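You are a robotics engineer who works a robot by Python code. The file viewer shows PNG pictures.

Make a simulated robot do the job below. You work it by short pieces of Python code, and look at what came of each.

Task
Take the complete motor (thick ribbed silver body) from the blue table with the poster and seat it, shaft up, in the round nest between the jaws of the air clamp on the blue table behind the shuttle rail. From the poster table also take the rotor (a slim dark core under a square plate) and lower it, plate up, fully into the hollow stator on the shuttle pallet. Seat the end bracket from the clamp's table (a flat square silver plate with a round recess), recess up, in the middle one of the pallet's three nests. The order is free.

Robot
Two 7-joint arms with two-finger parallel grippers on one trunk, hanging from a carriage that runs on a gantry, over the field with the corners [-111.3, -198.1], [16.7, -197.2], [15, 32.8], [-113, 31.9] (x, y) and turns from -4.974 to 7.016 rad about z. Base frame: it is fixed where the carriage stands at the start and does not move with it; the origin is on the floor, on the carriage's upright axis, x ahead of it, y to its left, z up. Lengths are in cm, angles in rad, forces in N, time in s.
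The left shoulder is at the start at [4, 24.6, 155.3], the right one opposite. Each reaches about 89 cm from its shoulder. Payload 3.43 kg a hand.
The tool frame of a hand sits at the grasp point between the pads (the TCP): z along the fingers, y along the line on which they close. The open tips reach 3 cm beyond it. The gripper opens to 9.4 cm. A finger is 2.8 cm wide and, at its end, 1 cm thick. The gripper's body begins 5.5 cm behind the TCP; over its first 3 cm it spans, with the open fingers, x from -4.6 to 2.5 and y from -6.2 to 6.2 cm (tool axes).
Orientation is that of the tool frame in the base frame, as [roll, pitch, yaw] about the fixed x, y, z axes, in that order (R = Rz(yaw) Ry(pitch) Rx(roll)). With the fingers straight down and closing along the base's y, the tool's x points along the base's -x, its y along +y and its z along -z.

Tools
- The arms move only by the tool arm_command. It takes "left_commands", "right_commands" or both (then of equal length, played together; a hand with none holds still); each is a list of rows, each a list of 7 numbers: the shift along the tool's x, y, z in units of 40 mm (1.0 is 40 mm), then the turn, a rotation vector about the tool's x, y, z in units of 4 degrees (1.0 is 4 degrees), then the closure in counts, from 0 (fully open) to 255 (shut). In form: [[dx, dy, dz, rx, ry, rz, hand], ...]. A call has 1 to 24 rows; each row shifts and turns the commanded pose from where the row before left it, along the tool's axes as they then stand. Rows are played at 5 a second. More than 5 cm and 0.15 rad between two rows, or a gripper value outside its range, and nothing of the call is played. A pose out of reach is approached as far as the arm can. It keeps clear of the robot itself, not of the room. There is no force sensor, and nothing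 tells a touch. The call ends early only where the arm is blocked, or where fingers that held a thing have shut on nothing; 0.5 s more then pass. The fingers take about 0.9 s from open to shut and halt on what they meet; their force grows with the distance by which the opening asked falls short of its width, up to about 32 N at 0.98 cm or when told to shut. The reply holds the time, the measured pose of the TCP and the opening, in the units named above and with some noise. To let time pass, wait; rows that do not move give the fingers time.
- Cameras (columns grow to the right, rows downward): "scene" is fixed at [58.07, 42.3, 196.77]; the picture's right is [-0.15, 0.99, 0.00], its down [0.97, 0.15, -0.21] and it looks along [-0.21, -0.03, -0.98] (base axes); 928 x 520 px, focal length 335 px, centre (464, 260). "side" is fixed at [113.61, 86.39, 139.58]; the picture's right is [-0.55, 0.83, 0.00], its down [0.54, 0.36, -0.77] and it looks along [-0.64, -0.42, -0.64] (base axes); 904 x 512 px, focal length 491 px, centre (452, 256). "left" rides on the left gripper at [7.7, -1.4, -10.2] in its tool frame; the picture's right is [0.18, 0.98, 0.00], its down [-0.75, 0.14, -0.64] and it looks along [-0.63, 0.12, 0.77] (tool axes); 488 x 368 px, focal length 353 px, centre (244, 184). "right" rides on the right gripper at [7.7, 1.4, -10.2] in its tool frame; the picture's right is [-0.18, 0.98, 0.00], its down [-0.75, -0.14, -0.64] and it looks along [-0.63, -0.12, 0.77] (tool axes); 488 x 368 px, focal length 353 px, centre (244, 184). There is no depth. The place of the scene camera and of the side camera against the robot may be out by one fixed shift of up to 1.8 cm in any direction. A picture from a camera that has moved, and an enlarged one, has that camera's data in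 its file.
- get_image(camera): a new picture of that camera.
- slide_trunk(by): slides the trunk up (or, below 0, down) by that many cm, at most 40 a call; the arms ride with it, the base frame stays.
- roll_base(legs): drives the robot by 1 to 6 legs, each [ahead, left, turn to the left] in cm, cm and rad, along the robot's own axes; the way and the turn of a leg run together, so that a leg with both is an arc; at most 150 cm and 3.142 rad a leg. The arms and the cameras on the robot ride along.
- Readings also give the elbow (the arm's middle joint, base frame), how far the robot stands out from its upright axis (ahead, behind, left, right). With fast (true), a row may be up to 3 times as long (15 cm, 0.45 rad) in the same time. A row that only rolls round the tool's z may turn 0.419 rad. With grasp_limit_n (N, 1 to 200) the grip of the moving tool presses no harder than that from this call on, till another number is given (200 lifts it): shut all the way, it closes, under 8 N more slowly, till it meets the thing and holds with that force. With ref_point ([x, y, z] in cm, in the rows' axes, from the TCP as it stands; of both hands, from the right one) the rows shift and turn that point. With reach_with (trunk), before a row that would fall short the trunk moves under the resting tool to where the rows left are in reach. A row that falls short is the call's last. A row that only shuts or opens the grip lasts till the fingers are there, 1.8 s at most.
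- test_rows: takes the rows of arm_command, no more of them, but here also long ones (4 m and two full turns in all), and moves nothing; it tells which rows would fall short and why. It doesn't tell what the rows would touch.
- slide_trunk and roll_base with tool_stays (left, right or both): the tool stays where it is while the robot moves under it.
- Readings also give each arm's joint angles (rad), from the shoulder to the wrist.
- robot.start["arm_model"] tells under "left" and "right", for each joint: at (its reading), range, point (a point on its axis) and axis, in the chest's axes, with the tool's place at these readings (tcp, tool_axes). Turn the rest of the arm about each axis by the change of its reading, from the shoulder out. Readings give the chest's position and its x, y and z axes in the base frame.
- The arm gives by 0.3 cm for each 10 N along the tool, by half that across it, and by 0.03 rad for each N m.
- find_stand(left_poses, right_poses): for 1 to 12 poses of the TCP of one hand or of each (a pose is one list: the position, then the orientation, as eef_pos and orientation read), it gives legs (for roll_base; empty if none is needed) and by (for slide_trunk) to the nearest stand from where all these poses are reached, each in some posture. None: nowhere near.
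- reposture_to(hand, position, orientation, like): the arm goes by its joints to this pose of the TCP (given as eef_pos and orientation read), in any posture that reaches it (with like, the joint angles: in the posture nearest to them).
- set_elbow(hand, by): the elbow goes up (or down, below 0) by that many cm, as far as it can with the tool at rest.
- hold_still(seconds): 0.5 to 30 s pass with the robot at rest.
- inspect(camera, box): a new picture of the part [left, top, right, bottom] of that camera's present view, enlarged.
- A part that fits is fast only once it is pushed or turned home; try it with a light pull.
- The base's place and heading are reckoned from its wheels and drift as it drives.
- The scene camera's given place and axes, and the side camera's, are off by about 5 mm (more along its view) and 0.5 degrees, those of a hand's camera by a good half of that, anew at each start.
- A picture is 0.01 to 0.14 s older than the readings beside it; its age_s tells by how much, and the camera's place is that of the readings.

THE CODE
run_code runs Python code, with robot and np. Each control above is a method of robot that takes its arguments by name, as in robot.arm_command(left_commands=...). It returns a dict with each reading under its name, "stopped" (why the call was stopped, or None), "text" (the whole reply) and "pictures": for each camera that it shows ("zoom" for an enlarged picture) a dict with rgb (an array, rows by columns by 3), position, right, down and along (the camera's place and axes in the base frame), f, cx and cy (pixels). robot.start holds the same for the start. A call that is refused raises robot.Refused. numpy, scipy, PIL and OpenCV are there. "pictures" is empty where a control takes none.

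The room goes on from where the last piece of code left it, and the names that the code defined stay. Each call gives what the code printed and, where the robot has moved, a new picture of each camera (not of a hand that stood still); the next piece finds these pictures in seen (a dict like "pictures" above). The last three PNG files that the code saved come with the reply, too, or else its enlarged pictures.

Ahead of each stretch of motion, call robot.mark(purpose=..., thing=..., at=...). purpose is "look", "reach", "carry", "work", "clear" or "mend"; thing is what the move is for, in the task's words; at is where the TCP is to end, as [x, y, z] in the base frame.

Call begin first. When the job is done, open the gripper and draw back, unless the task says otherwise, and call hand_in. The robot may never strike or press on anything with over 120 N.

Request:
begin()

```text
The code runs in /workdir/runs/start0.
time_s: 0.0
left_eef_pos: [35.41, 47.72, 108.23]
left_orientation: [3.141, 0.0, 3.141]
left_width: 9.39
left_joint angles: [0.012, -0.01, 0.661, 1.813, -0.066, -1.815, -0.597]
left_elbow: [7.3, 26.39, 121.63]
right_eef_pos: [39.03, 4.23, 106.15]
right_orientation: [-3.14, 0.001, 3.141]
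right_width: 9.41
right_joint angles: [0.134, -0.124, -0.651, 1.552, -0.099, -1.733, 0.759]
right_elbow: [11.0, -18.75, 122.67]
trunk travel left (down, up): [-70.6, 7.5]
robot x, y, heading: [0.29, 0.13, 0.0]
stands out: [44.4, 9.4, 54.0, 31.0]
chest position: [0.07, -0.01, 155.27]
chest axes: [[1.0, 0.0, 0.0], [0.0, 1.0, 0.0], [0.0, 0.0, 1.0]]
at 0 s; pictures: scene, right, left, side
```

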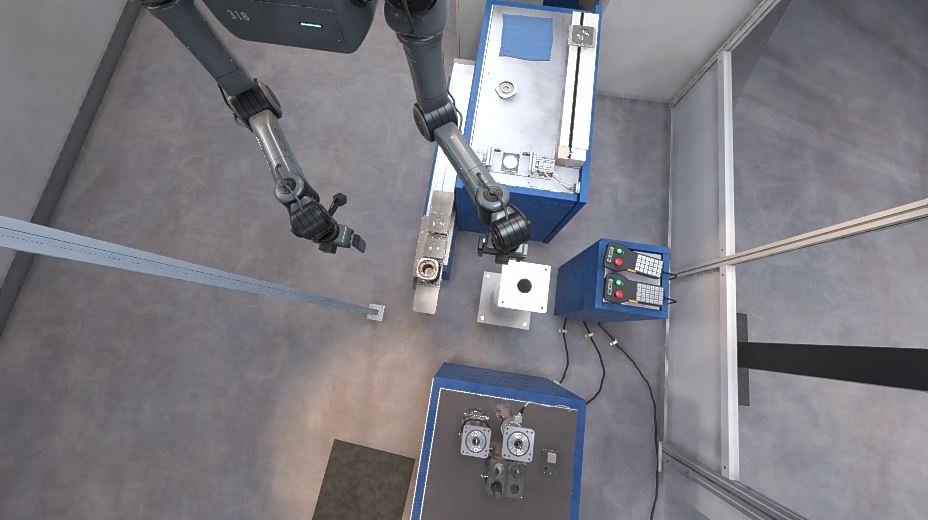

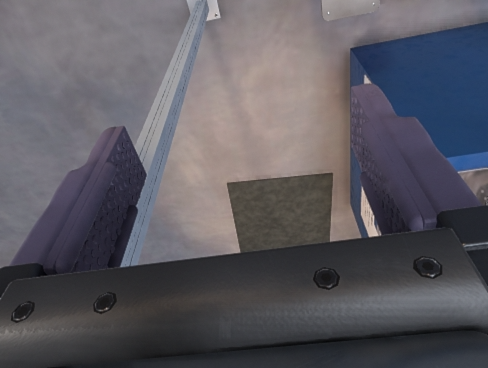

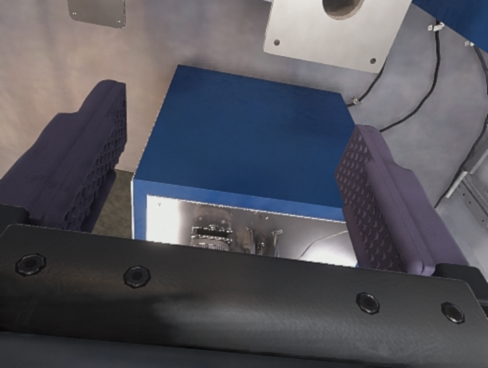

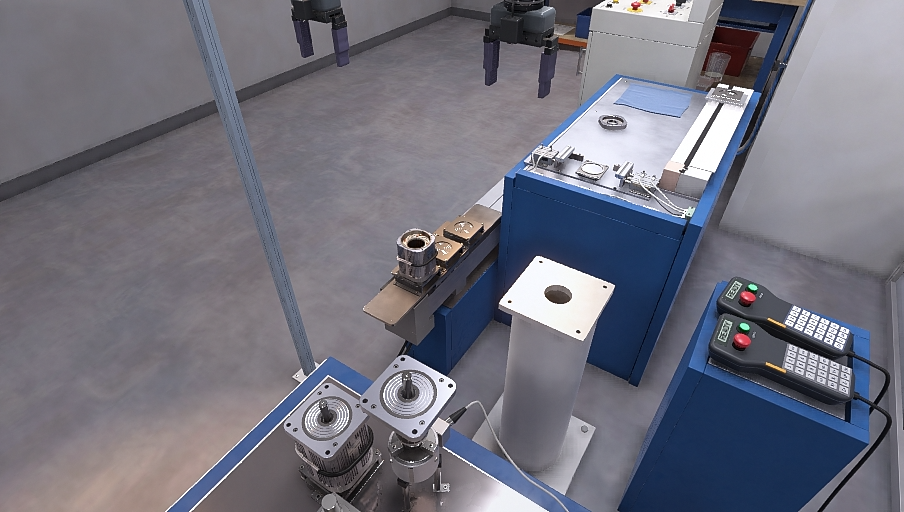

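```python
import json
s=robot.start
print(s.keys())
print(s['arm_model'])
for k,v in s['pictures'].items():
    print(k,{a:(b if a!='rgb' else b.shape) for a,b in v.items()})
from PIL import Image
Z={}
def zoom(name,cam,box):
    r=robot.inspect(camera=cam,box=box)
    p=r['pictures']['zoom']; Z[name]=p
    Image.fromarray(p['rgb']).save(name+'.png')
    print(name,p['rgb'].shape,p['f'],p['cx'],p['cy'])
    return p
zoom('sc_motor','scene',[440,390,580,510])
zoom('sd_motor','side',[270,340,490,512])
zoom('sc_pal','scene',[385,185,485,320])
```

```text
dict_keys(['stopped', 'text', 'time_s', 'left_eef_pos', 'left_orientation', 'left_width', 'left_joint angles', 'left_elbow', 'right_eef_pos', 'right_orientation', 'right_width', 'right_joint angles', 'right_elbow', 'trunk travel left (down, up)', 'robot x, y, heading', 'stands out', 'chest position', 'chest axes', 'pictures', 'arm_model'])
{'left': {'at': [0.01187, -0.011, 0.66096, 1.81287, -0.0658, -1.81584, -0.5969], 'range': [[-1.15192, 2.96706], [-0.40143, 2.56563], [-2.56563, 2.56563], [0.03491, 2.51327], [-1.46608, 1.46608], [-2.00713, 2.00713], [-3.00197, 3.00197]], 'point': [[4.0, 17.32, 0.0], [4.0, 24.62, 0.0], [4.12, 24.51, -10.16], [6.87, 26.16, -33.87], [29.11, 43.53, -30.05], [35.38, 47.79, -28.15], [35.38, 47.8, -33.65]], 'axis': [[0.0, -1.0, 0.0], [0.9999, 0.0, 0.0118], [-0.0118, 0.011, 0.9999], [0.6137, -0.7894, 0.016], [-0.2007, -0.1364, 0.9701], [0.5621, -0.827, 0.0], [-0.0001, 0.0, 1.0]], 'slides': [False, False, False, False, False, False, False], 'tcp': [35.38, 47.8, -47.15], 'tool_axes': [[-1.0, 0.0, -0.0001], [0.0, 1.0, 0.0], [0.0001, 0.0, -1.0]]}, 'right': {'at': [0.13352, -0.12305, -0.65066, 1.5516, -0.10036, -1.73311, 0.75922], 'range': [[-1.15192, 2.96706], [-0.40143, 2.56563], [-2.56563, 2.56563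], [0.03491, 2.51327], [-1.46608, 1.46608], [-2.00713, 2.00713], [-3.00197, 3.00197]], 'point': [[4.0, -17.32, 0.0], [4.0, -24.62, 0.0], [5.34, -23.37, -10.0], [10.91, -18.58, -32.76], [33.39, -1.16, -31.3], [38.98, 4.15, -30.03], [38.98, 4.15, -35.53]], 'axis': [[0.0, -1.0, 0.0], [-0.9911, 0.0, -0.1332], [0.1322, 0.1228, -0.9836], [0.6133, -0.7897, -0.0162], [0.1172, 0.1112, -0.9869], [0.6884, -0.7253, 0.0], [0.0, 0.0, -1.0]], 'slides': [False, False, False, False, False, False, False], 'tcp': [38.98, 4.15, -49.03], 'tool_axes': [[-1.0, 0.0, 0.0], [0.0, 1.0, 0.0], [0.0, 0.0, -1.0]]}}
scene {'position': array([ 58.07,  42.3 , 196.77]), 'right': array([-0.154 ,  0.9881,  0.    ]), 'down': array([ 0.9664,  0.1506, -0.2084]), 'along': array([-0.2059, -0.0321, -0.978 ]), 'f': 334.7, 'cx': 464.0, 'cy': 260.0, 'age_s': 0.031, 'rgb': (520, 928, 3)}
right {'position': array([ 31.15,   5.54, 116.56]), 'right': array([1.841e-01, 9.829e-01, 4.000e-04]), 'down': array([ 0.7525, -0.1411,  0.6433]), 'along': array([ 0.6323, -0.1181, -0.7656]), 'f': 353.1, 'cx': 244.0, 'cy': 184.0, 'age_s': 0.043, 'rgb': (368, 488, 3)}
left {'position': array([ 27.62,  46.3 , 118.34]), 'right': array([-1.846e-01,  9.828e-01, -7.000e-04]), 'down': array([0.7539, 0.142 , 0.6415]), 'along': array([ 0.6306,  0.1179, -0.7672]), 'f': 353.1, 'cx': 244.0, 'cy': 184.0, 'age_s': 0.02, 'rgb': (368, 488, 3)}
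side {'position': array([113.61,  86.39, 139.58]), 'right': array([-0.5535,  0.8328,  0.    ]), 'down': array([ 0.5356,  0.356 , -0.7658]), 'along': array([-0.6378, -0.4239, -0.6431]), 'f': 490.7, 'cx': 452.0, 'cy': 256.0, 'age_s': 0.028, 'rgb': (512, 904, 3)}
sc_motor (520, 928, 3) 1450.3 264.7 -563.3
sd_motor (512, 904, 3) 1460.6 666.3 -250.0
sc_pal (520, 928, 3) 1289.1 575.7 288.9
at 0 s; pictures: sc_motor.png, sd_motor.png, sc_pal.png
```

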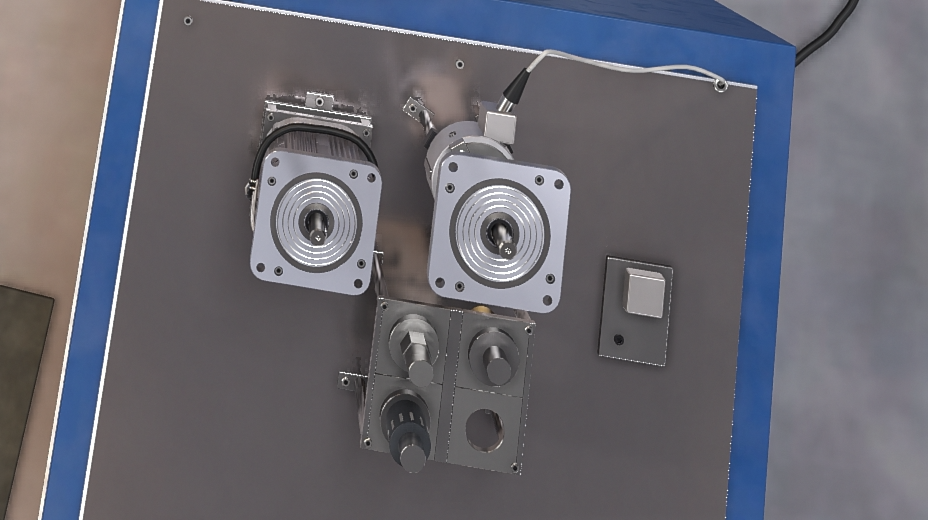

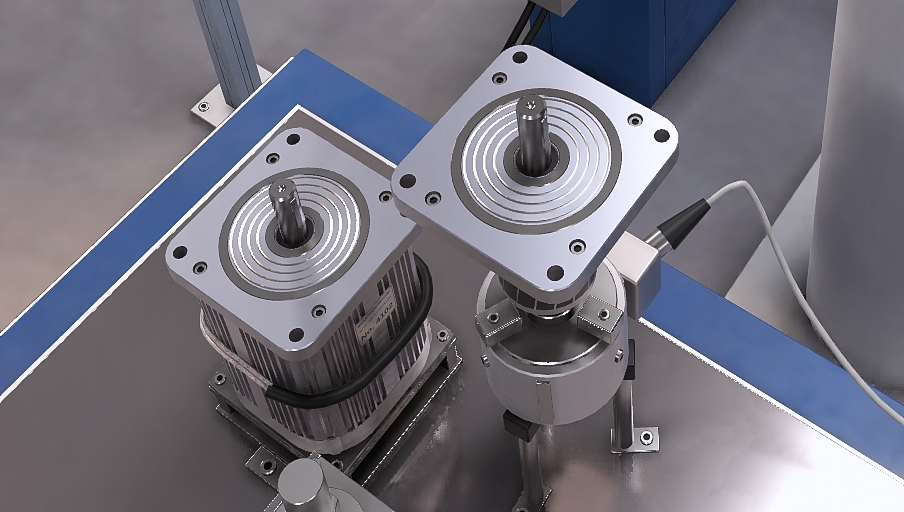

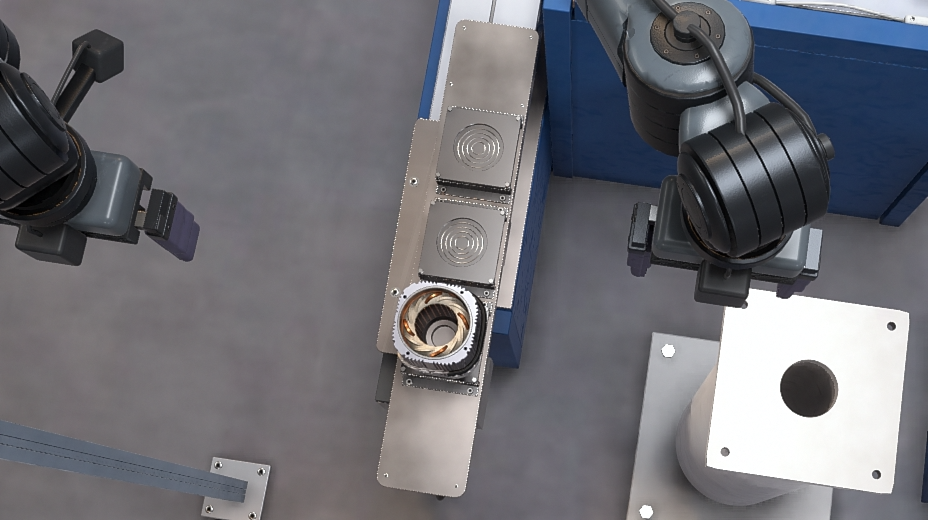

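```python
zoom('sd_pal','side',[355,195,515,325])
zoom('sc_clamp','scene',[470,70,590,190])
zoom('sd_clamp','side',[515,105,675,195])
```

```text
sd_pal (512, 904, 3) 1932.5 519.0 240.2
sc_clamp (520, 928, 3) 1450.3 178.0 823.3
sd_clamp (512, 904, 3) 2772.4 -356.0 854.9
at 0 s; pictures: sd_pal.png, sc_clamp.png, sd_clamp.png
```

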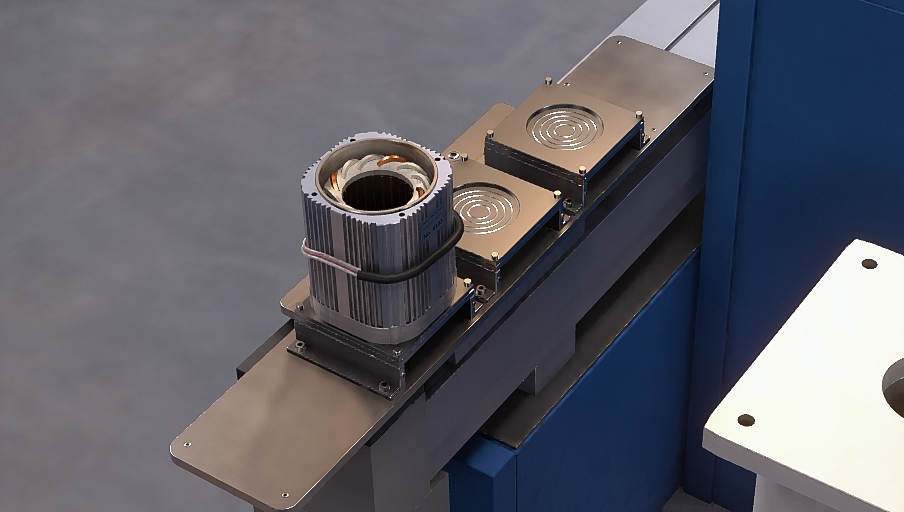

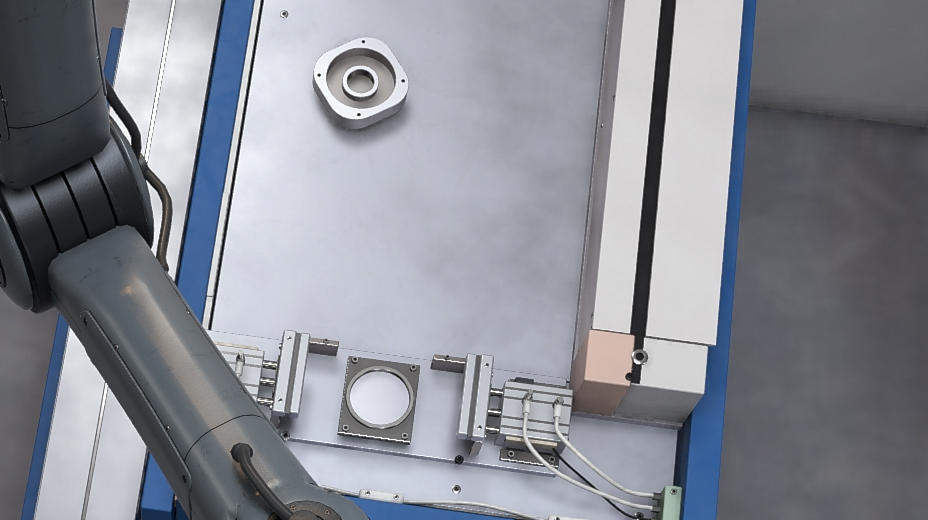

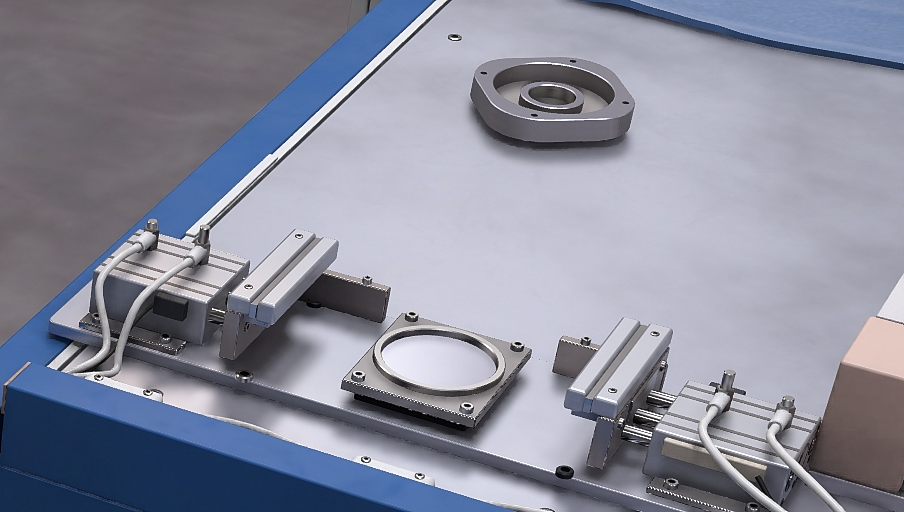

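```python
def ray(p,u,v):
    d=np.array(p['along'])+np.array(p['right'])*(u-p['cx'])/p['f']+np.array(p['down'])*(v-p['cy'])/p['f']
    return np.array(p['position'],float),d/np.linalg.norm(d)
def tri(*obs):
    A=np.zeros((3,3));b=np.zeros(3);rs=[]
    for p,u,v in obs:
        if isinstance(p,str):p=Z[p]
        o,d=ray(p,u,v);M=np.eye(3)-np.outer(d,d);A+=M;b+=M@o;rs.append((o,M))
    x=np.linalg.solve(A,b)
    return x,[round(float(np.linalg.norm(M@(x-o))),2) for o,M in rs]
def onz(p,u,v,z):
    if isinstance(p,str):p=Z[p]
    o,d=ray(p,u,v);return o+d*(z-o[2])/d[2]
def proj(p,x):
    if isinstance(p,str):p=Z[p]
    d=np.array(x)-np.array(p['position']);a=d@np.array(p['along'])
    return np.stack([p['cx']+p['f']*(d@np.array(p['right']))/a,p['cy']+p['f']*(d@np.array(p['down']))/a],-1)
np.set_printoptions(precision=2,suppress=True,linewidth=150)
def T(n,*o):
    x,e=tri(*o);print(n,x,e);return x
T('motor shaft',('sc_motor',318,237),('sd_motor',282,188))
T('m hole -x-y',('sc_motor',275,162),('sd_motor',293,139))
T('m hole +x-y',('sc_motor',261,267),('sd_motor',180,252))
T('m hole +x+y',('sc_motor',358,283),('sd_motor',296,334))
T('rotor shaft',('sc_motor',508,250),('sd_motor',531,104))
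T('r hole -x-y',('sc_motor',453,167),('sd_motor',520,57))
T('r hole +x-y',('sc_motor',440,283),('sd_motor',407,180))
T('r hole +x+y',('sc_motor',547,300),('sd_motor',556,273))
T('r hole -x+y',('sc_motor',558,184),('sd_motor',661,135))
T('br -x',('sc_clamp',363,41),('sd_clamp',573,61))
T('br +y',('sc_clamp',403,80),('sd_clamp',625,102))
T('br +x',('sc_clamp',359,114),('sd_clamp',534,115))
T('br -y',('sc_clamp',319,75),('sd_clamp',484,73))
T('nest -x-y',('sc_clamp',354,360),('sd_clamp',412,316))
T('nest -x+y',('sc_clamp',413,368),('sd_clamp',517,346))
T('nest +x+y',('sc_clamp',405,436),('sd_clamp',467,407))
T('nest +x-y',('sc_clamp',345,428),('sd_clamp',358,375))
T('pal +x-y',('sc_pal',386,475),('sd_pal',187,444))
T('pal +x+y',('sc_pal',457,486),('sd_pal',285,495))
T('pal -x-y',('sc_pal',461,28),('sd_pal',619,42))
T('pal -x+y',('sc_pal',531,37),('sd_pal',706,73))
T('stator',('sc_pal',436,323),('sd_pal',377,176))
zoom('sc_nest','scene',[410,208,460,288])
zoom('sd_nest','side',[390,210,490,295])
zoom('sc_br','scene',[485,72,527,106])
```

```text
motor shaft [91.82 51.36 82.42] [0.12, 0.12]
m hole -x-y [88.23 47.69 78.96] [0.11, 0.11]
m hole +x-y [95.5  47.76 78.95] [0.12, 0.12]
m hole +x+y [95.45 55.01 78.96] [0.11, 0.11]
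rotor shaft [87.65 62.97 92.61] [0.11, 0.11]
r hole -x-y [84.06 59.32 89.11] [0.1, 0.1]
r hole +x-y [91.37 59.37 89.15] [0.11, 0.11]
r hole +x+y [91.29 66.66 89.05] [0.08, 0.08]
r hole -x+y [84.01 66.56 89.1 ] [0.09, 0.09]
br -x [-53.91  44.14  66.92] [0.08, 0.08]
br +y [-49.9   48.76  66.96] [0.1, 0.1]
br +x [-45.29  44.8   66.9 ] [0.12, 0.12]
br -y [-49.21  40.18  66.92] [0.08, 0.08]
nest -x-y [-17.81  47.91  67.05] [0.04, 0.04]
nest -x+y [-17.81  53.7   67.08] [0.08, 0.08]
nest +x+y [-10.49  53.78  67.1 ] [0.1, 0.1]
nest +x-y [-10.46  47.95  67.07] [0.08, 0.08]
pal +x-y [51.68 19.14 47.5 ] [0.13, 0.13]
pal +x+y [51.67 27.41 47.56] [0.14, 0.14]
pal -x-y [-3.76 18.39 47.68] [0.09, 0.09]
pal -x+y [-3.72 27.   47.89] [0.1, 0.1]
stator [35.63 23.57 61.35] [0.15, 0.15]
sc_nest (520, 928, 3) 2175.4 652.5 338.0
sd_nest (512, 904, 3) 2955.6 524.3 277.1
sc_br (520, 928, 3) 5118.6 -178.4 2875.3
at 0 s; pictures: sc_nest.png, sd_nest.png, sc_br.png
```

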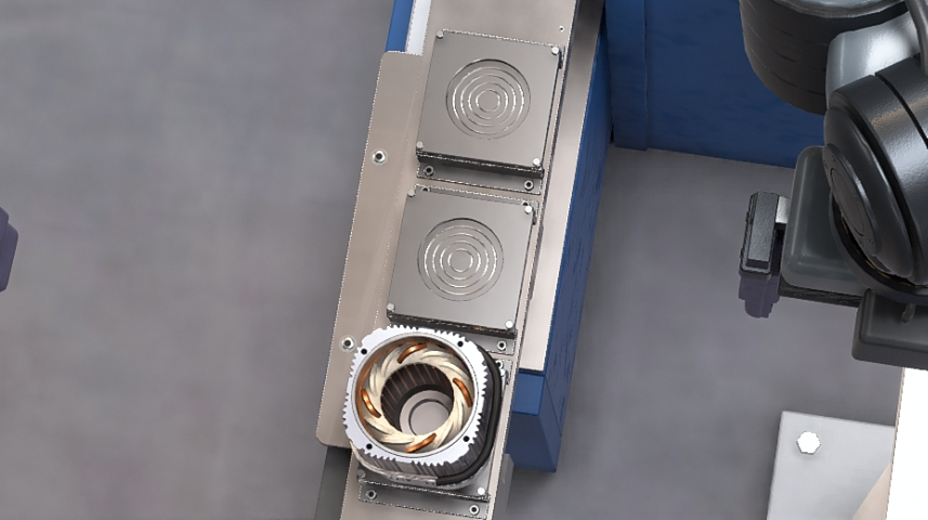

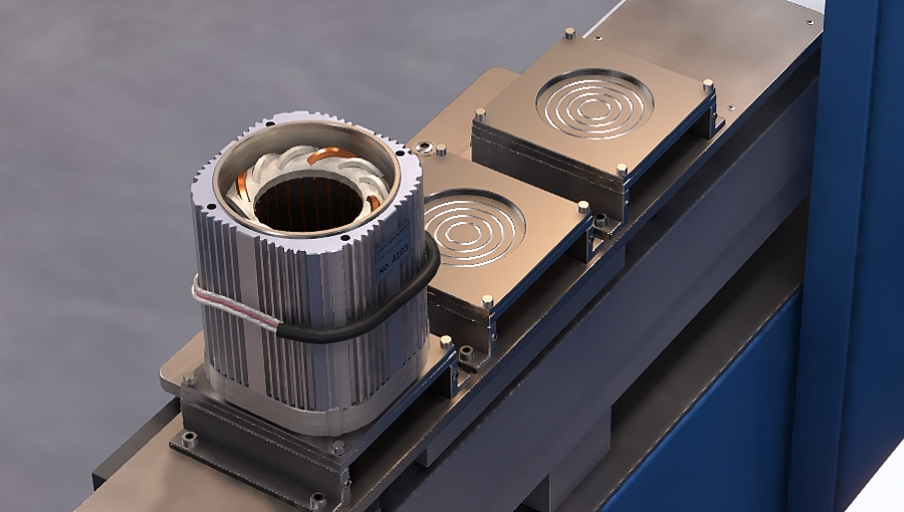

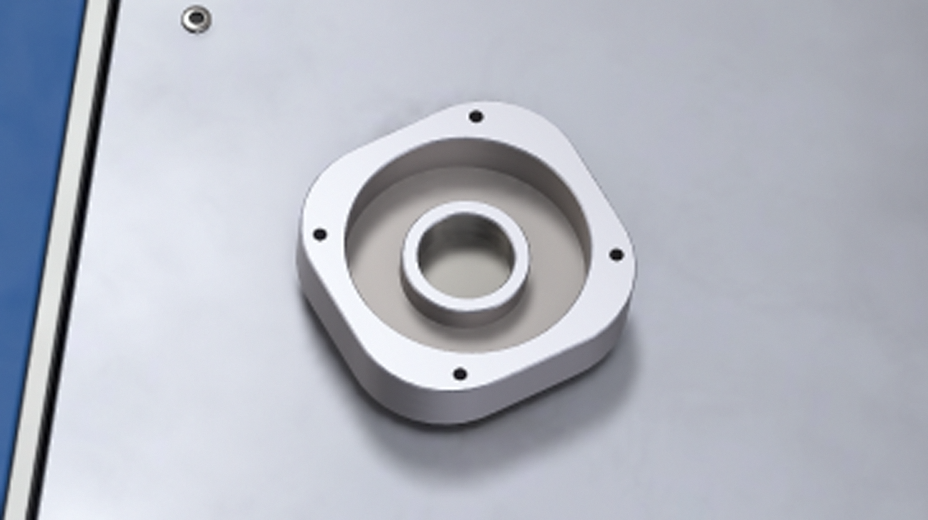

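```python
a=T('st -x-y',('sc_nest',363.5,351),('sd_nest',270,124))
b=T('st -x+y',('sc_nest',460,344),('sd_nest',400,153))
c=T('st +x+y',('sc_nest',466,439),('sd_nest',345,238))
d=T('st +x-y',('sc_nest',369,446),('sd_nest',210,207))
print((a+b+c+d)/4)
T('mid pin -x-y',('sc_nest',411,193),('sd_nest',441,148))
T('mid pin -x+y',('sc_nest',528,209),('sd_nest',583,205))
T('mid pin +x+y',('sc_nest',510,324),('sd_nest',487,299))
T('far pin -x-y',('sc_nest',439,34),('sd_nest',569.5,31))
T('far pin -x+y',('sc_nest',555,50),('sd_nest',708,82.5))
T('far pin +x+y',('sc_nest',537,161),('sd_nest',622,168))
T('far pin +x-y',('sc_nest',420,145),('sd_nest',480,112))
T('mid centre',('sc_nest',460,261),('sd_nest',464,232))
T('far centre',('sc_nest',488,101),('sd_nest',595,110))
zoom('sd_gl','side',[470,0,580,105])
zoom('sd_gr','side',[275,0,365,75])
zoom('sc_gl','scene',[470,215,540,275])
```

```text
st -x-y [33.27 19.71 61.19] [0.12, 0.12]
st -x+y [31.88 25.72 61.26] [0.11, 0.11]
st +x+y [37.84 27.14 61.2 ] [0.11, 0.11]
st +x-y [39.25 21.13 61.14] [0.16, 0.16]
[35.56 23.43 61.2 ]
mid pin -x-y [19.87 19.29 51.12] [0.09, 0.09]
mid pin -x+y [19.75 27.5  51.09] [0.1, 0.1]
mid pin +x+y [28.02 27.6  51.08] [0.14, 0.14]
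far pin -x-y [ 8.13 19.19 51.18] [0.09, 0.09]
far pin -x+y [ 8.05 27.47 51.2 ] [0.09, 0.09]
far pin +x+y [16.24 27.53 51.08] [0.12, 0.12]
far pin +x-y [16.38 19.27 51.14] [0.13, 0.13]
mid centre [23.96 23.42 50.43] [0.06, 0.06]
far centre [12.2  23.35 50.35] [0.07, 0.07]
sd_gl (512, 904, 3) 2392.7 96.0 1248.3
sd_gr (512, 904, 3) 3349.7 1353.1 1747.6
sc_gl (520, 928, 3) 2900.5 108.7 390.0
at 0 s; pictures: sd_gl.png, sd_gr.png, sc_gl.png
```

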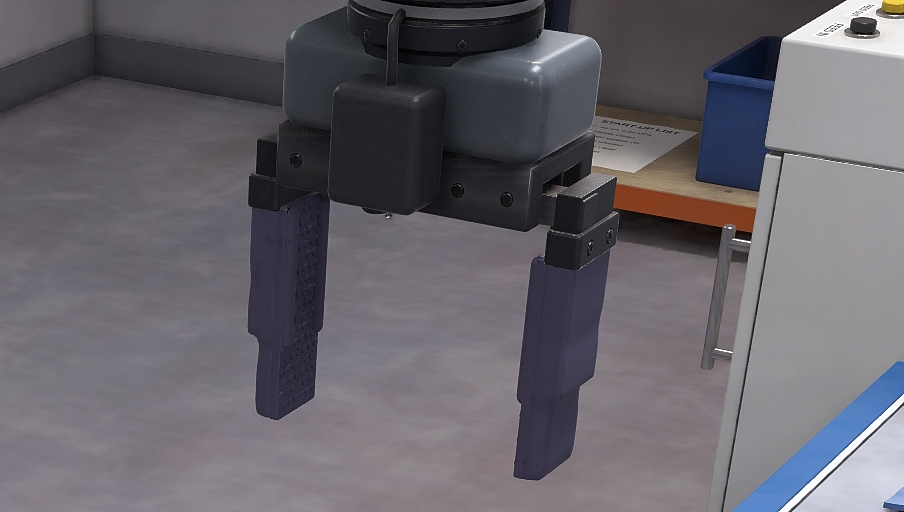

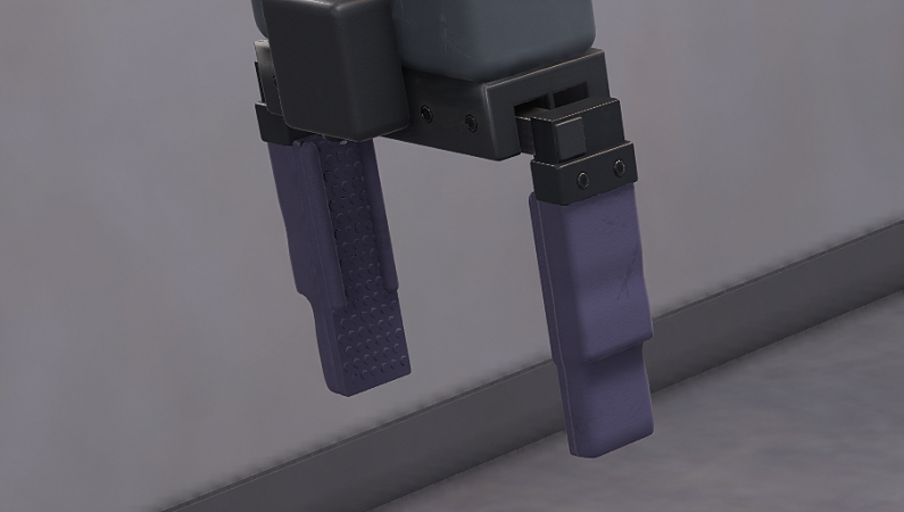

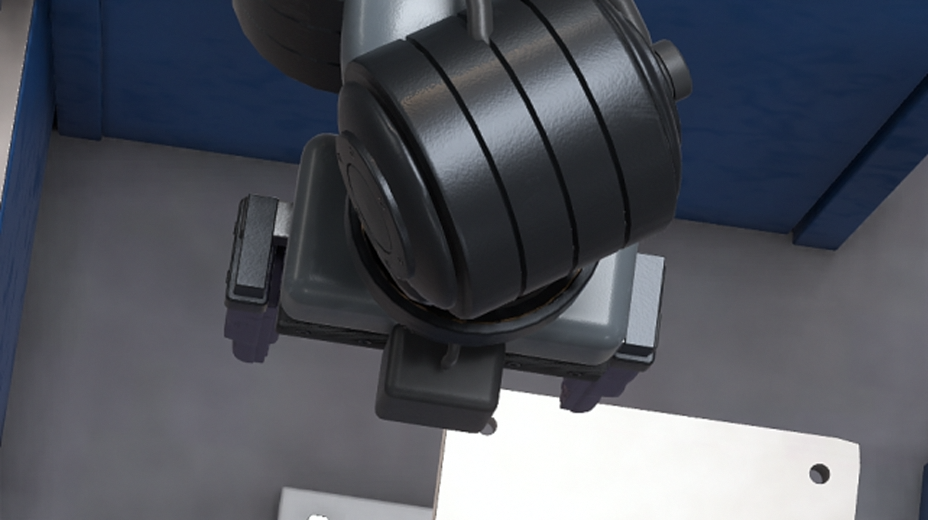

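```python
zoom('sd_m2','side',[278,375,398,505])
zoom('sd_r2','side',[355,350,475,512])
zoom('sc_m2','scene',[455,398,545,470])
```

```text
sd_m2 (512, 904, 3) 1932.5 901.0 -468.7
sd_r2 (512, 904, 3) 1550.8 568.9 -297.1
sc_m2 (520, 928, 3) 2417.1 204.0 -996.7
at 0 s; pictures: sd_m2.png, sd_r2.png, sc_m2.png
```

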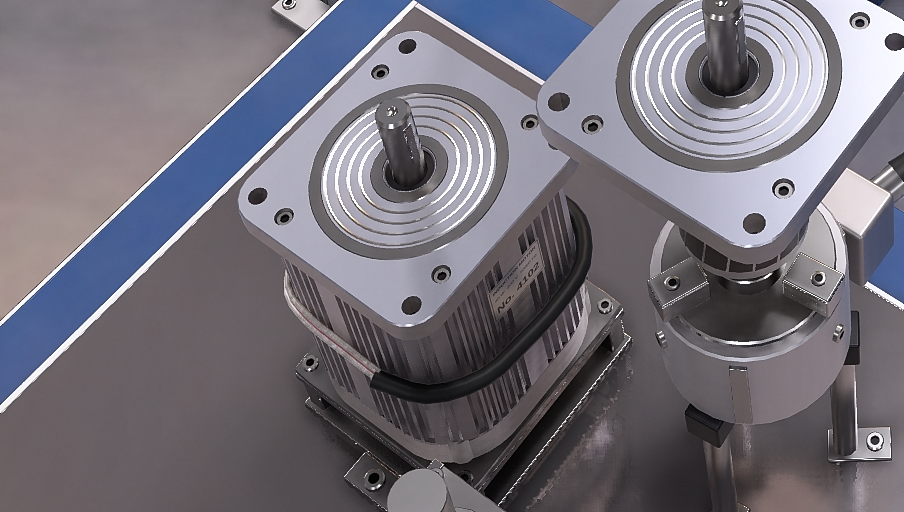

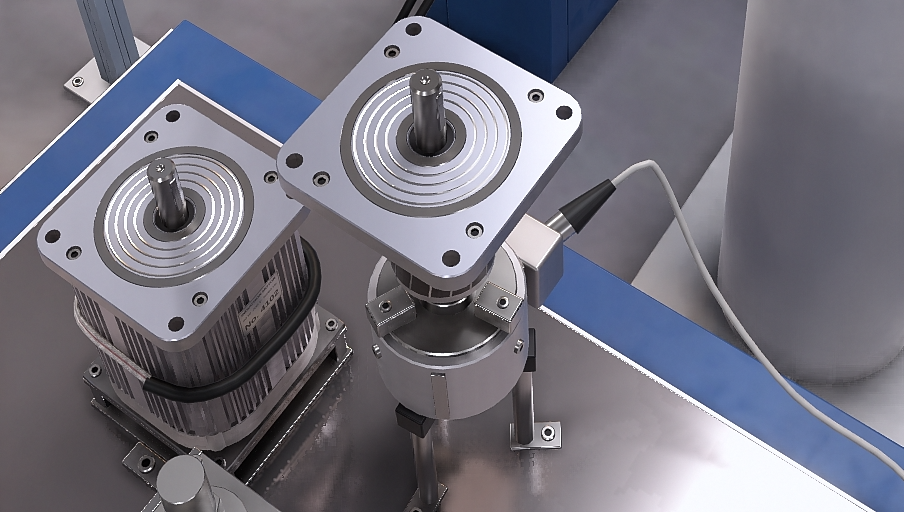

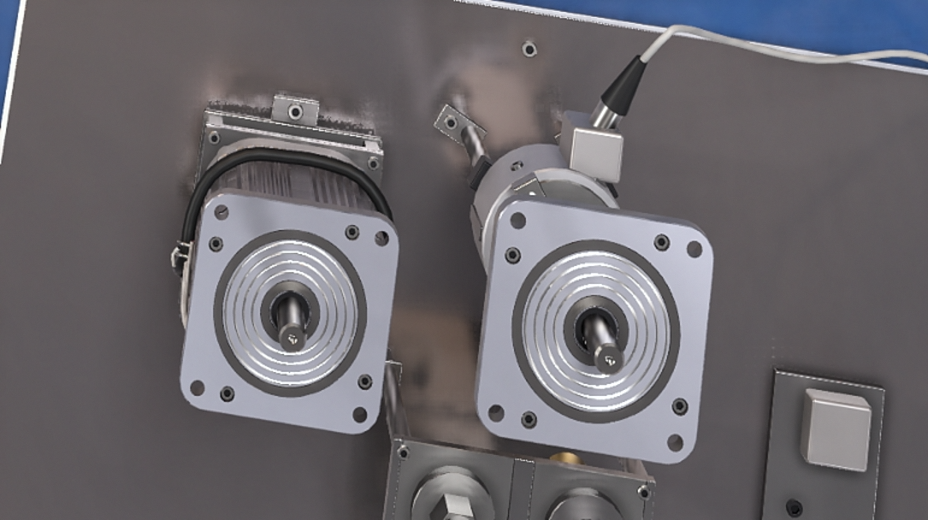

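```python
import cv2
def rect(p,c,z,half=7,ppc=50,grid=True):
    if isinstance(p,str):p=Z[p]
    n=int(2*half*ppc)
    xs=c[0]+(np.arange(n)+.5-n/2)/ppc; ys=c[1]+(np.arange(n)+.5-n/2)/ppc
    X,Y=np.meshgrid(xs,ys,indexing='ij')
    uv=proj(p,np.stack([X,Y,np.full_like(X,z)],-1)).astype(np.float32)-0.5
    im=cv2.remap(np.ascontiguousarray(p['rgb']),uv[...,0],uv[...,1],cv2.INTER_CUBIC)
    if grid:
        for k in range(-int(half),int(half)+1):
            q=int(n/2+k*ppc)
            for j in range(-int(half),int(half)+1):
                cv2.circle(im,(q,int(n/2+j*ppc)),2 if (k==0 or j==0) else 1,(255,0,0),-1)
    return im
def save(n,*ims): Image.fromarray(np.hstack(ims)).save(n+'.png')
save('a',rect('sc_m2',[91.83,51.37],78.96),rect('sd_m2',[91.83,51.37],78.96))
save('b',rect('sc_m2',[87.68,62.98],89.1),rect('sd_r2',[87.68,62.98],89.1))
save('c',rect('sc_br',[-49.58,44.47],66.92),rect('sd_clamp',[-49.58,44.47],66.92))
T('table screw',('sc_m2',295,112),('sc_m2',295,112.1),('sd_m2',0,0)) if False else None
T('m base screw',('sc_m2',374,163),('sd_m2',604,305))
T('tbl corner',('sc_motor',162,-5),('sd_motor',298,106))
T('tbl2 screw',('sc_clamp',284,14),('sd_clamp',455,37))
T('tbl2 screw',('sc_clamp',285,435),('sd_clamp',244,375))
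T('jaw screw',('sc_clamp',289,344),('sd_clamp',298,236))
T('jaw screw',('sc_clamp',280,400),('sd_clamp',248,287))
T('jaw screw',('sc_clamp',486,368),('sd_clamp',655,333))
T('jaw screw',('sc_clamp',480,425),('sd_clamp',612,391))
print(proj('sd_gl',[[35.41+1.05,47.72-4.7,105.23],[35.41-1.05,47.72-4.7,105.23],[35.41+1.05,47.72+4.7,105.23]]))
print(proj('sd_gr',[[39.03+1.05,4.23-4.7,103.15],[39.03-1.05,4.23-4.7,103.15],[39.03+1.05,4.23+4.7,103.15]]))
print(proj('sc_gl',[[35.41+1.05,47.72-4.7,105.23],[35.41+1.05,47.72+4.7,105.23]]))
```

```text
m base screw [87.8  55.37 67.37] [0.13, 0.13]
tbl corner [80.24 36.77 64.3 ] [0.02, 0.02]
tbl2 screw [-57.45  35.52  65.11] [0.09, 0.09]
tbl2 screw [-9.53 42.28 65.7 ] [0.1, 0.1]
jaw screw [-16.59  41.41  70.36] [0.02, 0.02]
jaw screw [-10.85  41.29  69.93] [0.12, 0.12]
jaw screw [-17.06  60.38  70.26] [0.01, 0.01]
jaw screw [-11.25  60.4   69.82] [0.15, 0.15]
[[271.66 435.73]
 [299.63 418.12]
 [498.4  491.38]]
[[363.99 421.83]
 [412.1  403.47]
 [579.98 479.29]]
[[233.4  337.56]
 [521.47 381.24]]
at 0 s; pictures: a.png, b.png, c.png
```

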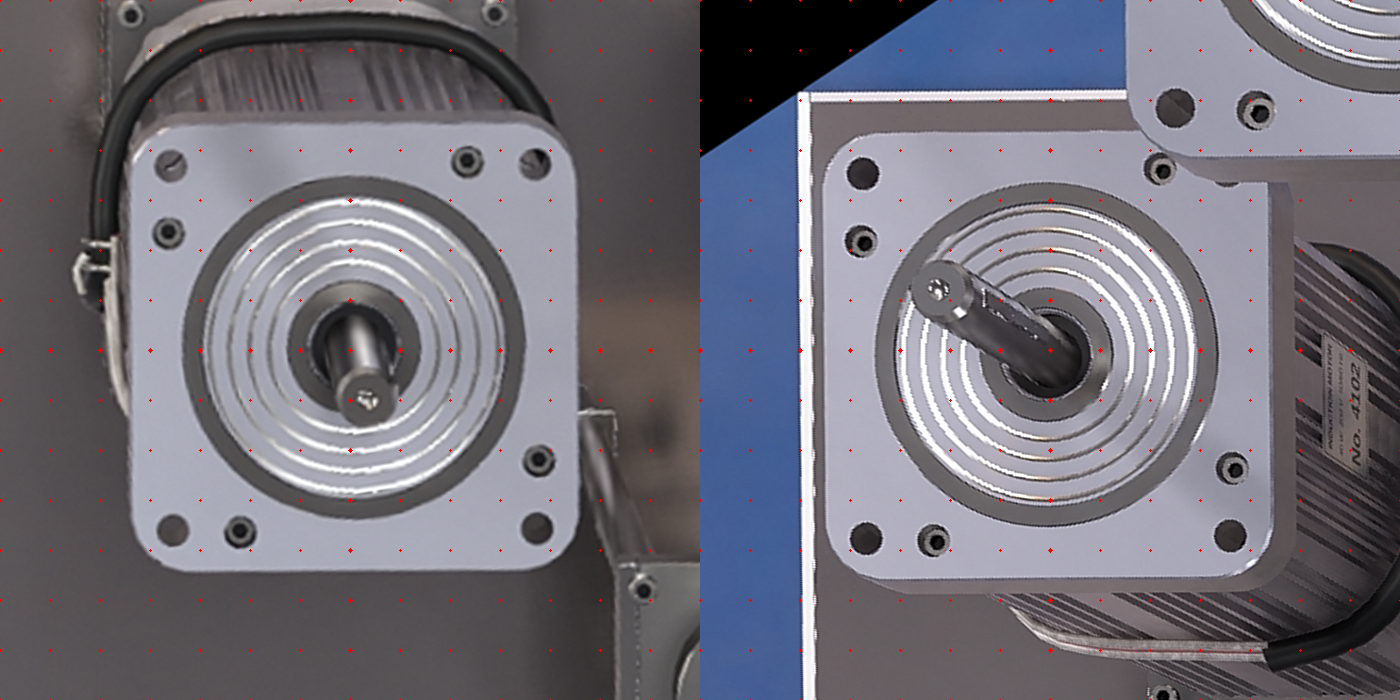

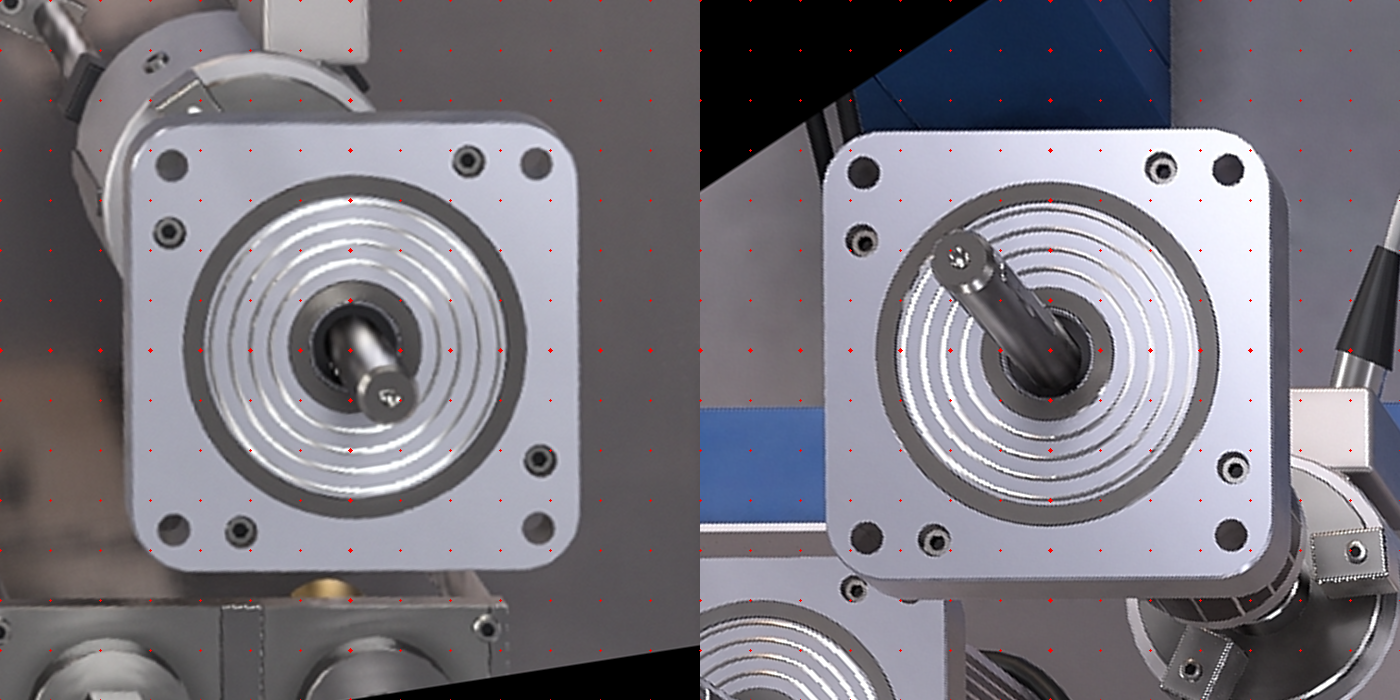

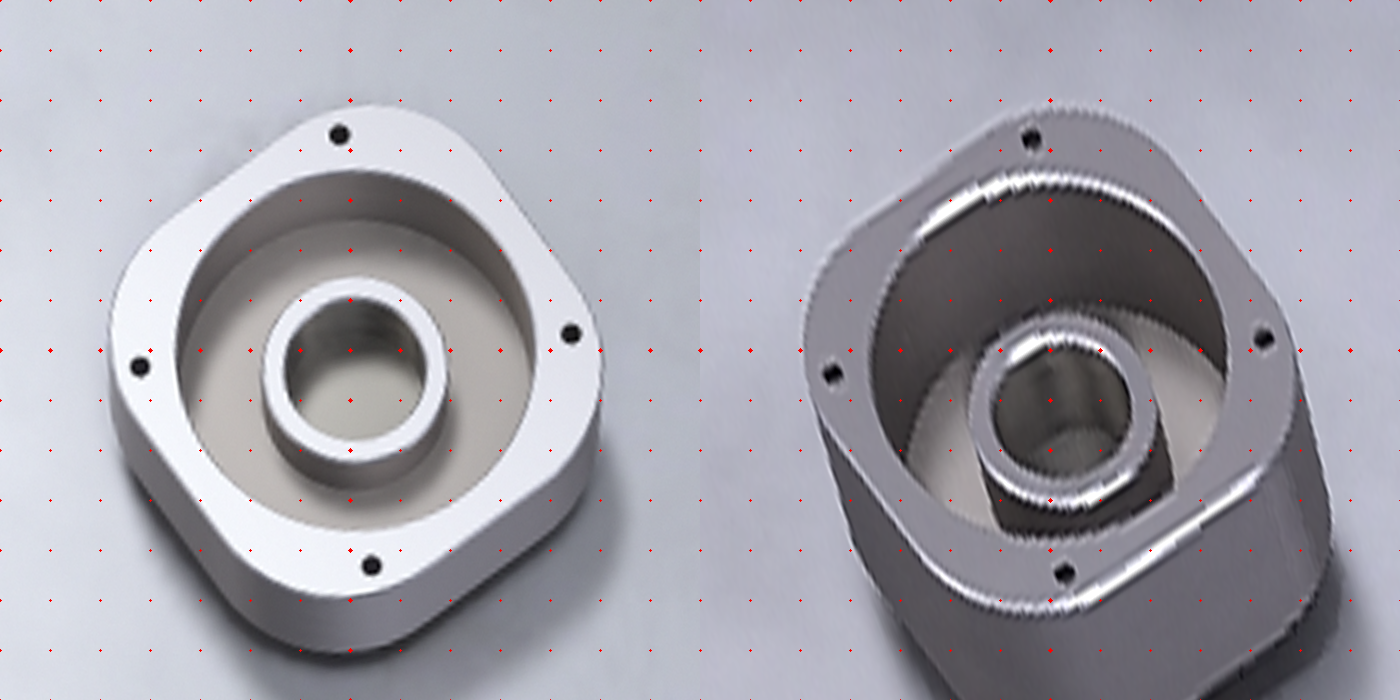

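```python
zoom('L0a','left',[240,0,440,130])
zoom('L0b','left',[40,0,240,130])
zoom('sc_gr','scene',[310,215,380,265])
T('ped +x-y',('sc_pal',725,452),('sd_pal',747,420))
T('ped -x-y',('sc_gl',488,426),('sd_pal',869,264))
print(onz(s['pictures']['scene'],376,312,0), onz(s['pictures']['side'],307,376,0))
print(tri((s['pictures']['scene'],619,261),(s['pictures']['side'],747,299)))
print(tri((s['pictures']['scene'],583,35),(s['pictures']['side'],729,94)))
```

```text
L0a (368, 488, 3) 861.4 9.8 449.0
L0b (368, 488, 3) 861.4 497.8 449.0
sc_gr (520, 928, 3) 3480.6 1701.6 468.0
ped +x-y [44.72 55.62 64.3 ] [0.07, 0.07]
ped -x-y [29.25 55.54 64.41] [0.14, 0.14]
[55.1  -9.99  0.  ] [ 55.91 -11.6    0.  ]
(array([22.57, 97.27, 69.76]), [0.29, 0.29])
(array([-75.28,  74.33,  74.11]), [0.12, 0.12])
at 0 s; pictures: L0a.png, L0b.png, sc_gr.png
```

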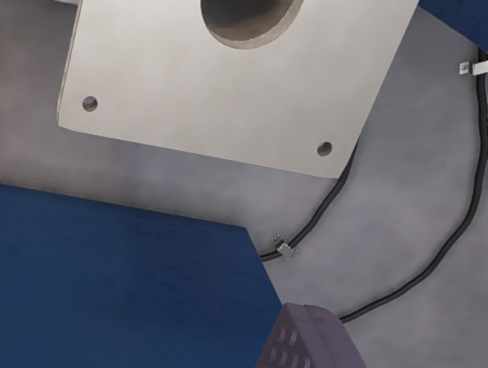

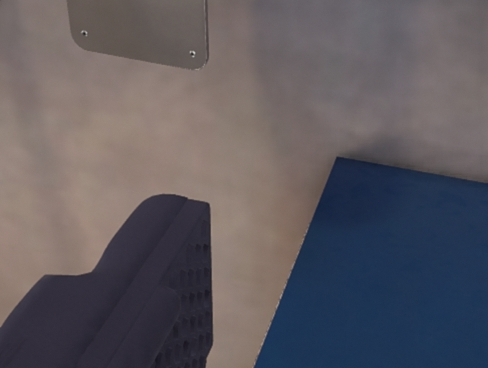

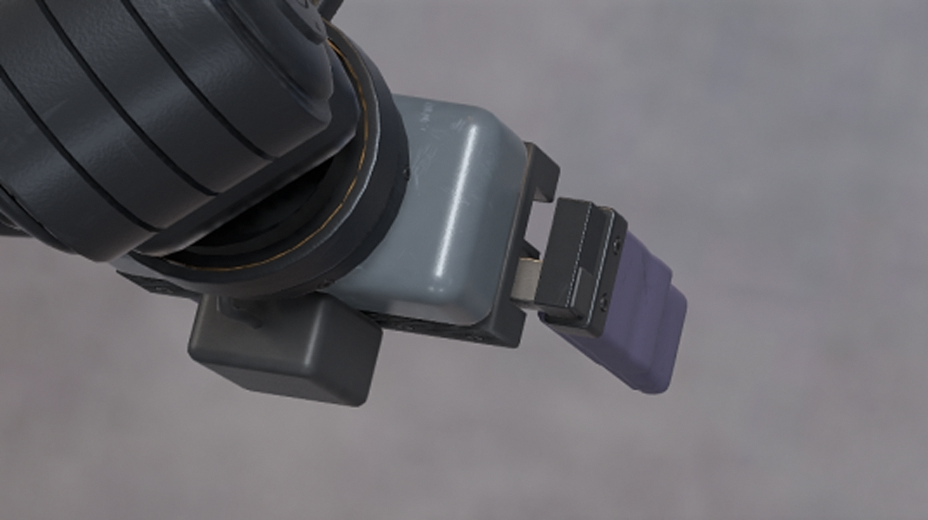

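```python
a=T('gr screw',('sd_gr',583,180),('sc_gr',604,302));b=T('gr screw',('sd_gr',619,168),('sc_gr',616,245));print((a+b)/2-np.array(s['right_eef_pos']))
a=T('gr bodycorner',('sd_gr',499,160),('sc_gr',516,347));print(a-np.array(s['right_eef_pos']))
a=T('gl tip -y',('sd_gl',277,419),('sc_gl',265,362));print(a-np.array(s['left_eef_pos']))
a=T('gl tip +y',('sd_gl',513,476),('sc_gl',560,407));print(a-np.array(s['left_eef_pos']))
for nm,u,v,X in [('L0a',90,104,[44.72,55.62,64.3]),('L0b',84,34,[51.68,19.14,47.5]),('L0b',192.5,54,[51.67,27.41,47.56])]:
    print(onz(nm,u,v,X[2]-1.2)-X)
from scipy.spatial.transform import Rotation as Rot
from scipy.optimize import least_squares
AM=s['arm_model']
def fk(h,q):
    m=AM[h];R=np.eye(3);t=np.zeros(3);pts=[]
    for i in range(7):
        p=np.array(m['point'][i]);a=np.array(m['axis'][i]);pts.append(R@p+t)
        Ri=Rot.from_rotvec(a/np.linalg.norm(a)*(q[i]-m['at'][i])).as_matrix()
        t=t+R@(p-Ri@p);R=R@Ri
    return R@np.array(m['tcp'])+t,R@np.array(m['tool_axes']).T,pts
def Rz(a):return Rot.from_euler('z',a).as_matrix()
R0=np.diag([-1.,1,-1])
def down(yaw):return Rz(yaw)@R0
def ik(h,P,yaw,base,cz,q0):
    Rb=Rz(base[2]);p=Rb.T@(np.array(P)-[base[0],base[1],cz]);R=Rb.T@down(yaw)
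    lo,hi=np.array(AM[h]['range']).T
    def f(q):
        t,Rr,_=fk(h,q);return np.r_[t-p,30*Rot.from_matrix(Rr@R.T).as_rotvec(),0.1*(q-q0)]
    r=least_squares(f,np.clip(q0,lo+.01,hi-.01),bounds=(lo,hi));e=Rb@fk(h,r.x)[2][3]+[base[0],base[1],cz]
    return r.x,np.linalg.norm(r.fun[:6]),e
S1=(14,30,-0.7);S3=(-2,5,0.8)
q=np.array(s['left_joint angles'])
for P,y,b,cz in [((72,44,98),-.7,S1,143),((87,62.5,96),0,S1,143),((87,62.5,89),0,S1,143),((87,62.5,97),0,S1,143),((60,43,95),0,S1,143),((35,23,91),0,S1,143),((35,23,77),0,S1,129),((35,23,62),0,S1,129),((35,23,72),0,S1,129),((60,37,85),0,S1,129),((91,51,86),0,S1,129),((91,51,79),0,S1,129),((61,45,90),0.1,S1,129),((-14.5,50.5,90),1.57,S3,129),((-14.5,50.5,79),1.57,S3,129),((-50,44,75),.64,S3,129),((-50,44,67),.64,S3,129),((-15,45,80),.3,S3,129),((23.5,23,75),0,S3,129),((23.5,23,53),0,S3,129)]:
    q,e,el=ik('left',P,y,b,cz,q);print(P,q,round(e,2),el)
```

```text
gr screw [ 40.44  11.51 112.24] [0.2, 0.2]
gr screw [ 38.94  11.48 112.23] [0.19, 0.19]
[0.66 7.27 6.09]
gr bodycorner [ 42.02   9.86 112.88] [0.17, 0.17]
[2.99 5.63 6.73]
gl tip -y [ 37.47  43.98 106.41] [0.17, 0.17]
[ 2.06 -3.74 -1.82]
gl tip +y [ 37.45  53.49 106.4 ] [0.14, 0.14]
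[ 2.04  5.77 -1.83]
[-0.3  -1.09 -1.2 ]
[-0.22 -1.14 -1.2 ]
[-0.29 -1.16 -1.2 ]
(72, 44, 98) [ 0.03 -0.    0.67  1.86 -0.07 -1.87 -0.61] 0.0 [ 36.64  45.47 109.19]
(87, 62.5, 96) [ 0.32  0.45  0.9   1.09  0.11 -1.64 -0.38] 0.0 [ 52.37  51.9  115.66]
(87, 62.5, 89) [ 0.36  0.47  0.91  0.84  0.09 -1.42 -0.38] 0.0 [ 53.39  51.91 116.41]
(87, 62.5, 97) [ 0.32  0.45  0.9   1.12  0.11 -1.67 -0.38] 0.0 [ 52.35  51.96 115.65]
(60, 43, 95) [-0.34 -0.12  0.45  2.11  0.23 -1.77  0.01] 0.0 [ 24.75  49.72 110.15]
(35, 23, 91) [-0.28  0.38 -0.87  2.09  0.37 -1.62  1.26] 0.0 [ 34.23  58.8  111.4 ]
(35, 23, 77) [-0.28  0.38 -0.87  2.09  0.37 -1.62  1.26] 0.0 [34.24 58.8  97.4 ]
(35, 23, 62) [-0.32  0.2  -0.69  1.59  0.18 -1.21  1.25] 0.0 [29.47 55.26 96.37]
(35, 23, 72) [-0.34  0.32 -0.77  1.94  0.22 -1.48  1.31] 0.0 [31.73 58.42 97.25]
(60, 37, 85) [-0.31  0.04  0.21  2.17  0.32 -1.9   0.2 ] 0.0 [28.63 52.52 95.83]
(91, 51, 86) [ 0.46  0.42  0.66  1.09  0.09 -1.71 -0.15] 0.0 [ 54.94  47.99 103.12]
(91, 51, 79) [ 0.48  0.42  0.67  0.88  0.08 -1.51 -0.15] 0.0 [ 55.32  47.77 103.43]
(61, 45, 90) [-0.22 -0.16  0.64  2.3   0.   -2.01  0.14] 0.69 [26.79 46.53 95.53]
(-14.5, 50.5, 90) [-0.27 -0.21  0.65  2.36 -0.   -2.01  0.09] 0.33 [-17.66  16.48  96.07]
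(-14.5, 50.5, 79) [-0.33 -0.25  0.64  2.1  -0.   -1.69  0.09] 0.0 [-17.83  14.42  96.68]
(-50, 44, 75) [ 0.04  0.03  2.01  1.61 -0.77 -1.64 -1.4 ] 0.0 [-19.62  27.68  95.19]
(-50, 44, 67) [-0.12  0.01  1.8   1.36 -0.59 -1.36 -1.38] 0.0 [-22.67  23.95  95.49]
(-15, 45, 80) [-0.44 -0.4   0.67  2.24 -0.17 -1.66 -1.1 ] 0.0 [-16.59   8.86  99.06]
(23.5, 23, 75) [ 0.03 -0.02 -0.89  1.59  0.18 -1.62 -0.09] 0.0 [-12.58  24.94  95.25]
(23.5, 23, 53) [ 0.27 -0.32 -0.77  0.39  0.04 -0.81 -0.01] 0.01 [-0.4  23.91 99.25]
at 0 s; pictures: none, as the robot has not moved
```

```python
SH=np.array([0.6,1.05,1.18])
last=s
def show(r):
    global last;last=r
    print('stopped:',r['stopped'])
    for k in ['time_s','left_eef_pos','left_orientation','left_width','left_joint angles','left_elbow','right_eef_pos','robot x, y, heading','chest position']:
        if k in r:print(' ',k,r[k])
    return r
def leg(cur,tgt):
    th=tgt[2]-cur[2];d=Rz(-cur[2])[:2,:2]@(np.array(tgt[:2])-cur[:2])
    V=np.eye(2) if abs(th)<1e-6 else np.array([[np.sin(th),-(1-np.cos(th))],[1-np.cos(th),np.sin(th)]])/th
    a=np.linalg.solve(V,d);return [float(a[0]),float(a[1]),float(th)]
print(robot.find_stand(left_poses=[[87.1,61.9,89,3.1416,0,3.1416],[91.2,50.3,79,3.1416,0,3.1416]])['text'])
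L=leg(np.array([0,0,0.]),S1);print(L)
robot.mark(purpose='reach',thing='rotor',at=[87.1,61.9,89.0])
r=show(robot.roll_base(legs=[L]));print(r['text'])
if not r['stopped']:
    r=show(robot.slide_trunk(by=-12))
```

```text
legs: [[14.69, 29.83, 0.0], [0.0, 0.0, -1.047]]
by: -50.0
[2.923609579510539, 33.66487767037973, -0.7]
stopped: None
  time_s 2.5
  left_eef_pos [71.8, 43.75, 108.1]
  left_orientation [-3.14, 0.0, 2.442]
  left_width 9.39
  left_joint angles [0.012, -0.01, 0.661, 1.813, -0.066, -1.815, -0.597]
  left_elbow [35.91, 45.73, 121.46]
  right_eef_pos [46.5, 8.0, 106.36]
  robot x, y, heading [14.29, 30.21, -0.699]
  chest position [14.0, 29.83, 155.33]
time_s: 2.5
left_eef_pos: [71.8, 43.75, 108.1]
left_orientation: [-3.14, 0.0, 2.442]
left_width: 9.39
left_joint angles: [0.012, -0.01, 0.661, 1.813, -0.066, -1.815, -0.597]
left_elbow: [35.91, 45.73, 121.46]
right_eef_pos: [46.5, 8.0, 106.36]
right_orientation: [-3.141, 0.001, 2.442]
right_width: 9.41
right_joint angles: [0.134, -0.122, -0.651, 1.552, -0.099, -1.733, 0.759]
right_elbow: [10.3, 8.66, 122.67]
trunk travel left (down, up): [-70.6, 7.5]
robot x, y, heading: [14.29, 30.21, -0.699]
stands out: [44.4, 9.4, 54.0, 31.0]
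chest position: [14.0, 29.83, 155.33]
chest axes: [[0.7649, -0.6442, 0.0], [0.6442, 0.7649, 0.0001], [0.0, -0.0001, 1.0]]
stopped: None
  time_s 4.5
  left_eef_pos [71.85, 43.67, 96.22]
  left_orientation [3.141, 0.0, 2.438]
  left_width 9.39
  left_joint angles [0.01, -0.01, 0.66, 1.815, -0.063, -1.817, -0.599]
  left_elbow [35.98, 45.72, 109.44]
  right_eef_pos [46.44, 8.09, 94.46]
  robot x, y, heading [14.32, 30.25, -0.699]
  chest position [14.08, 30.01, 143.31]
at 5 s; pictures: scene, right, left, side
```

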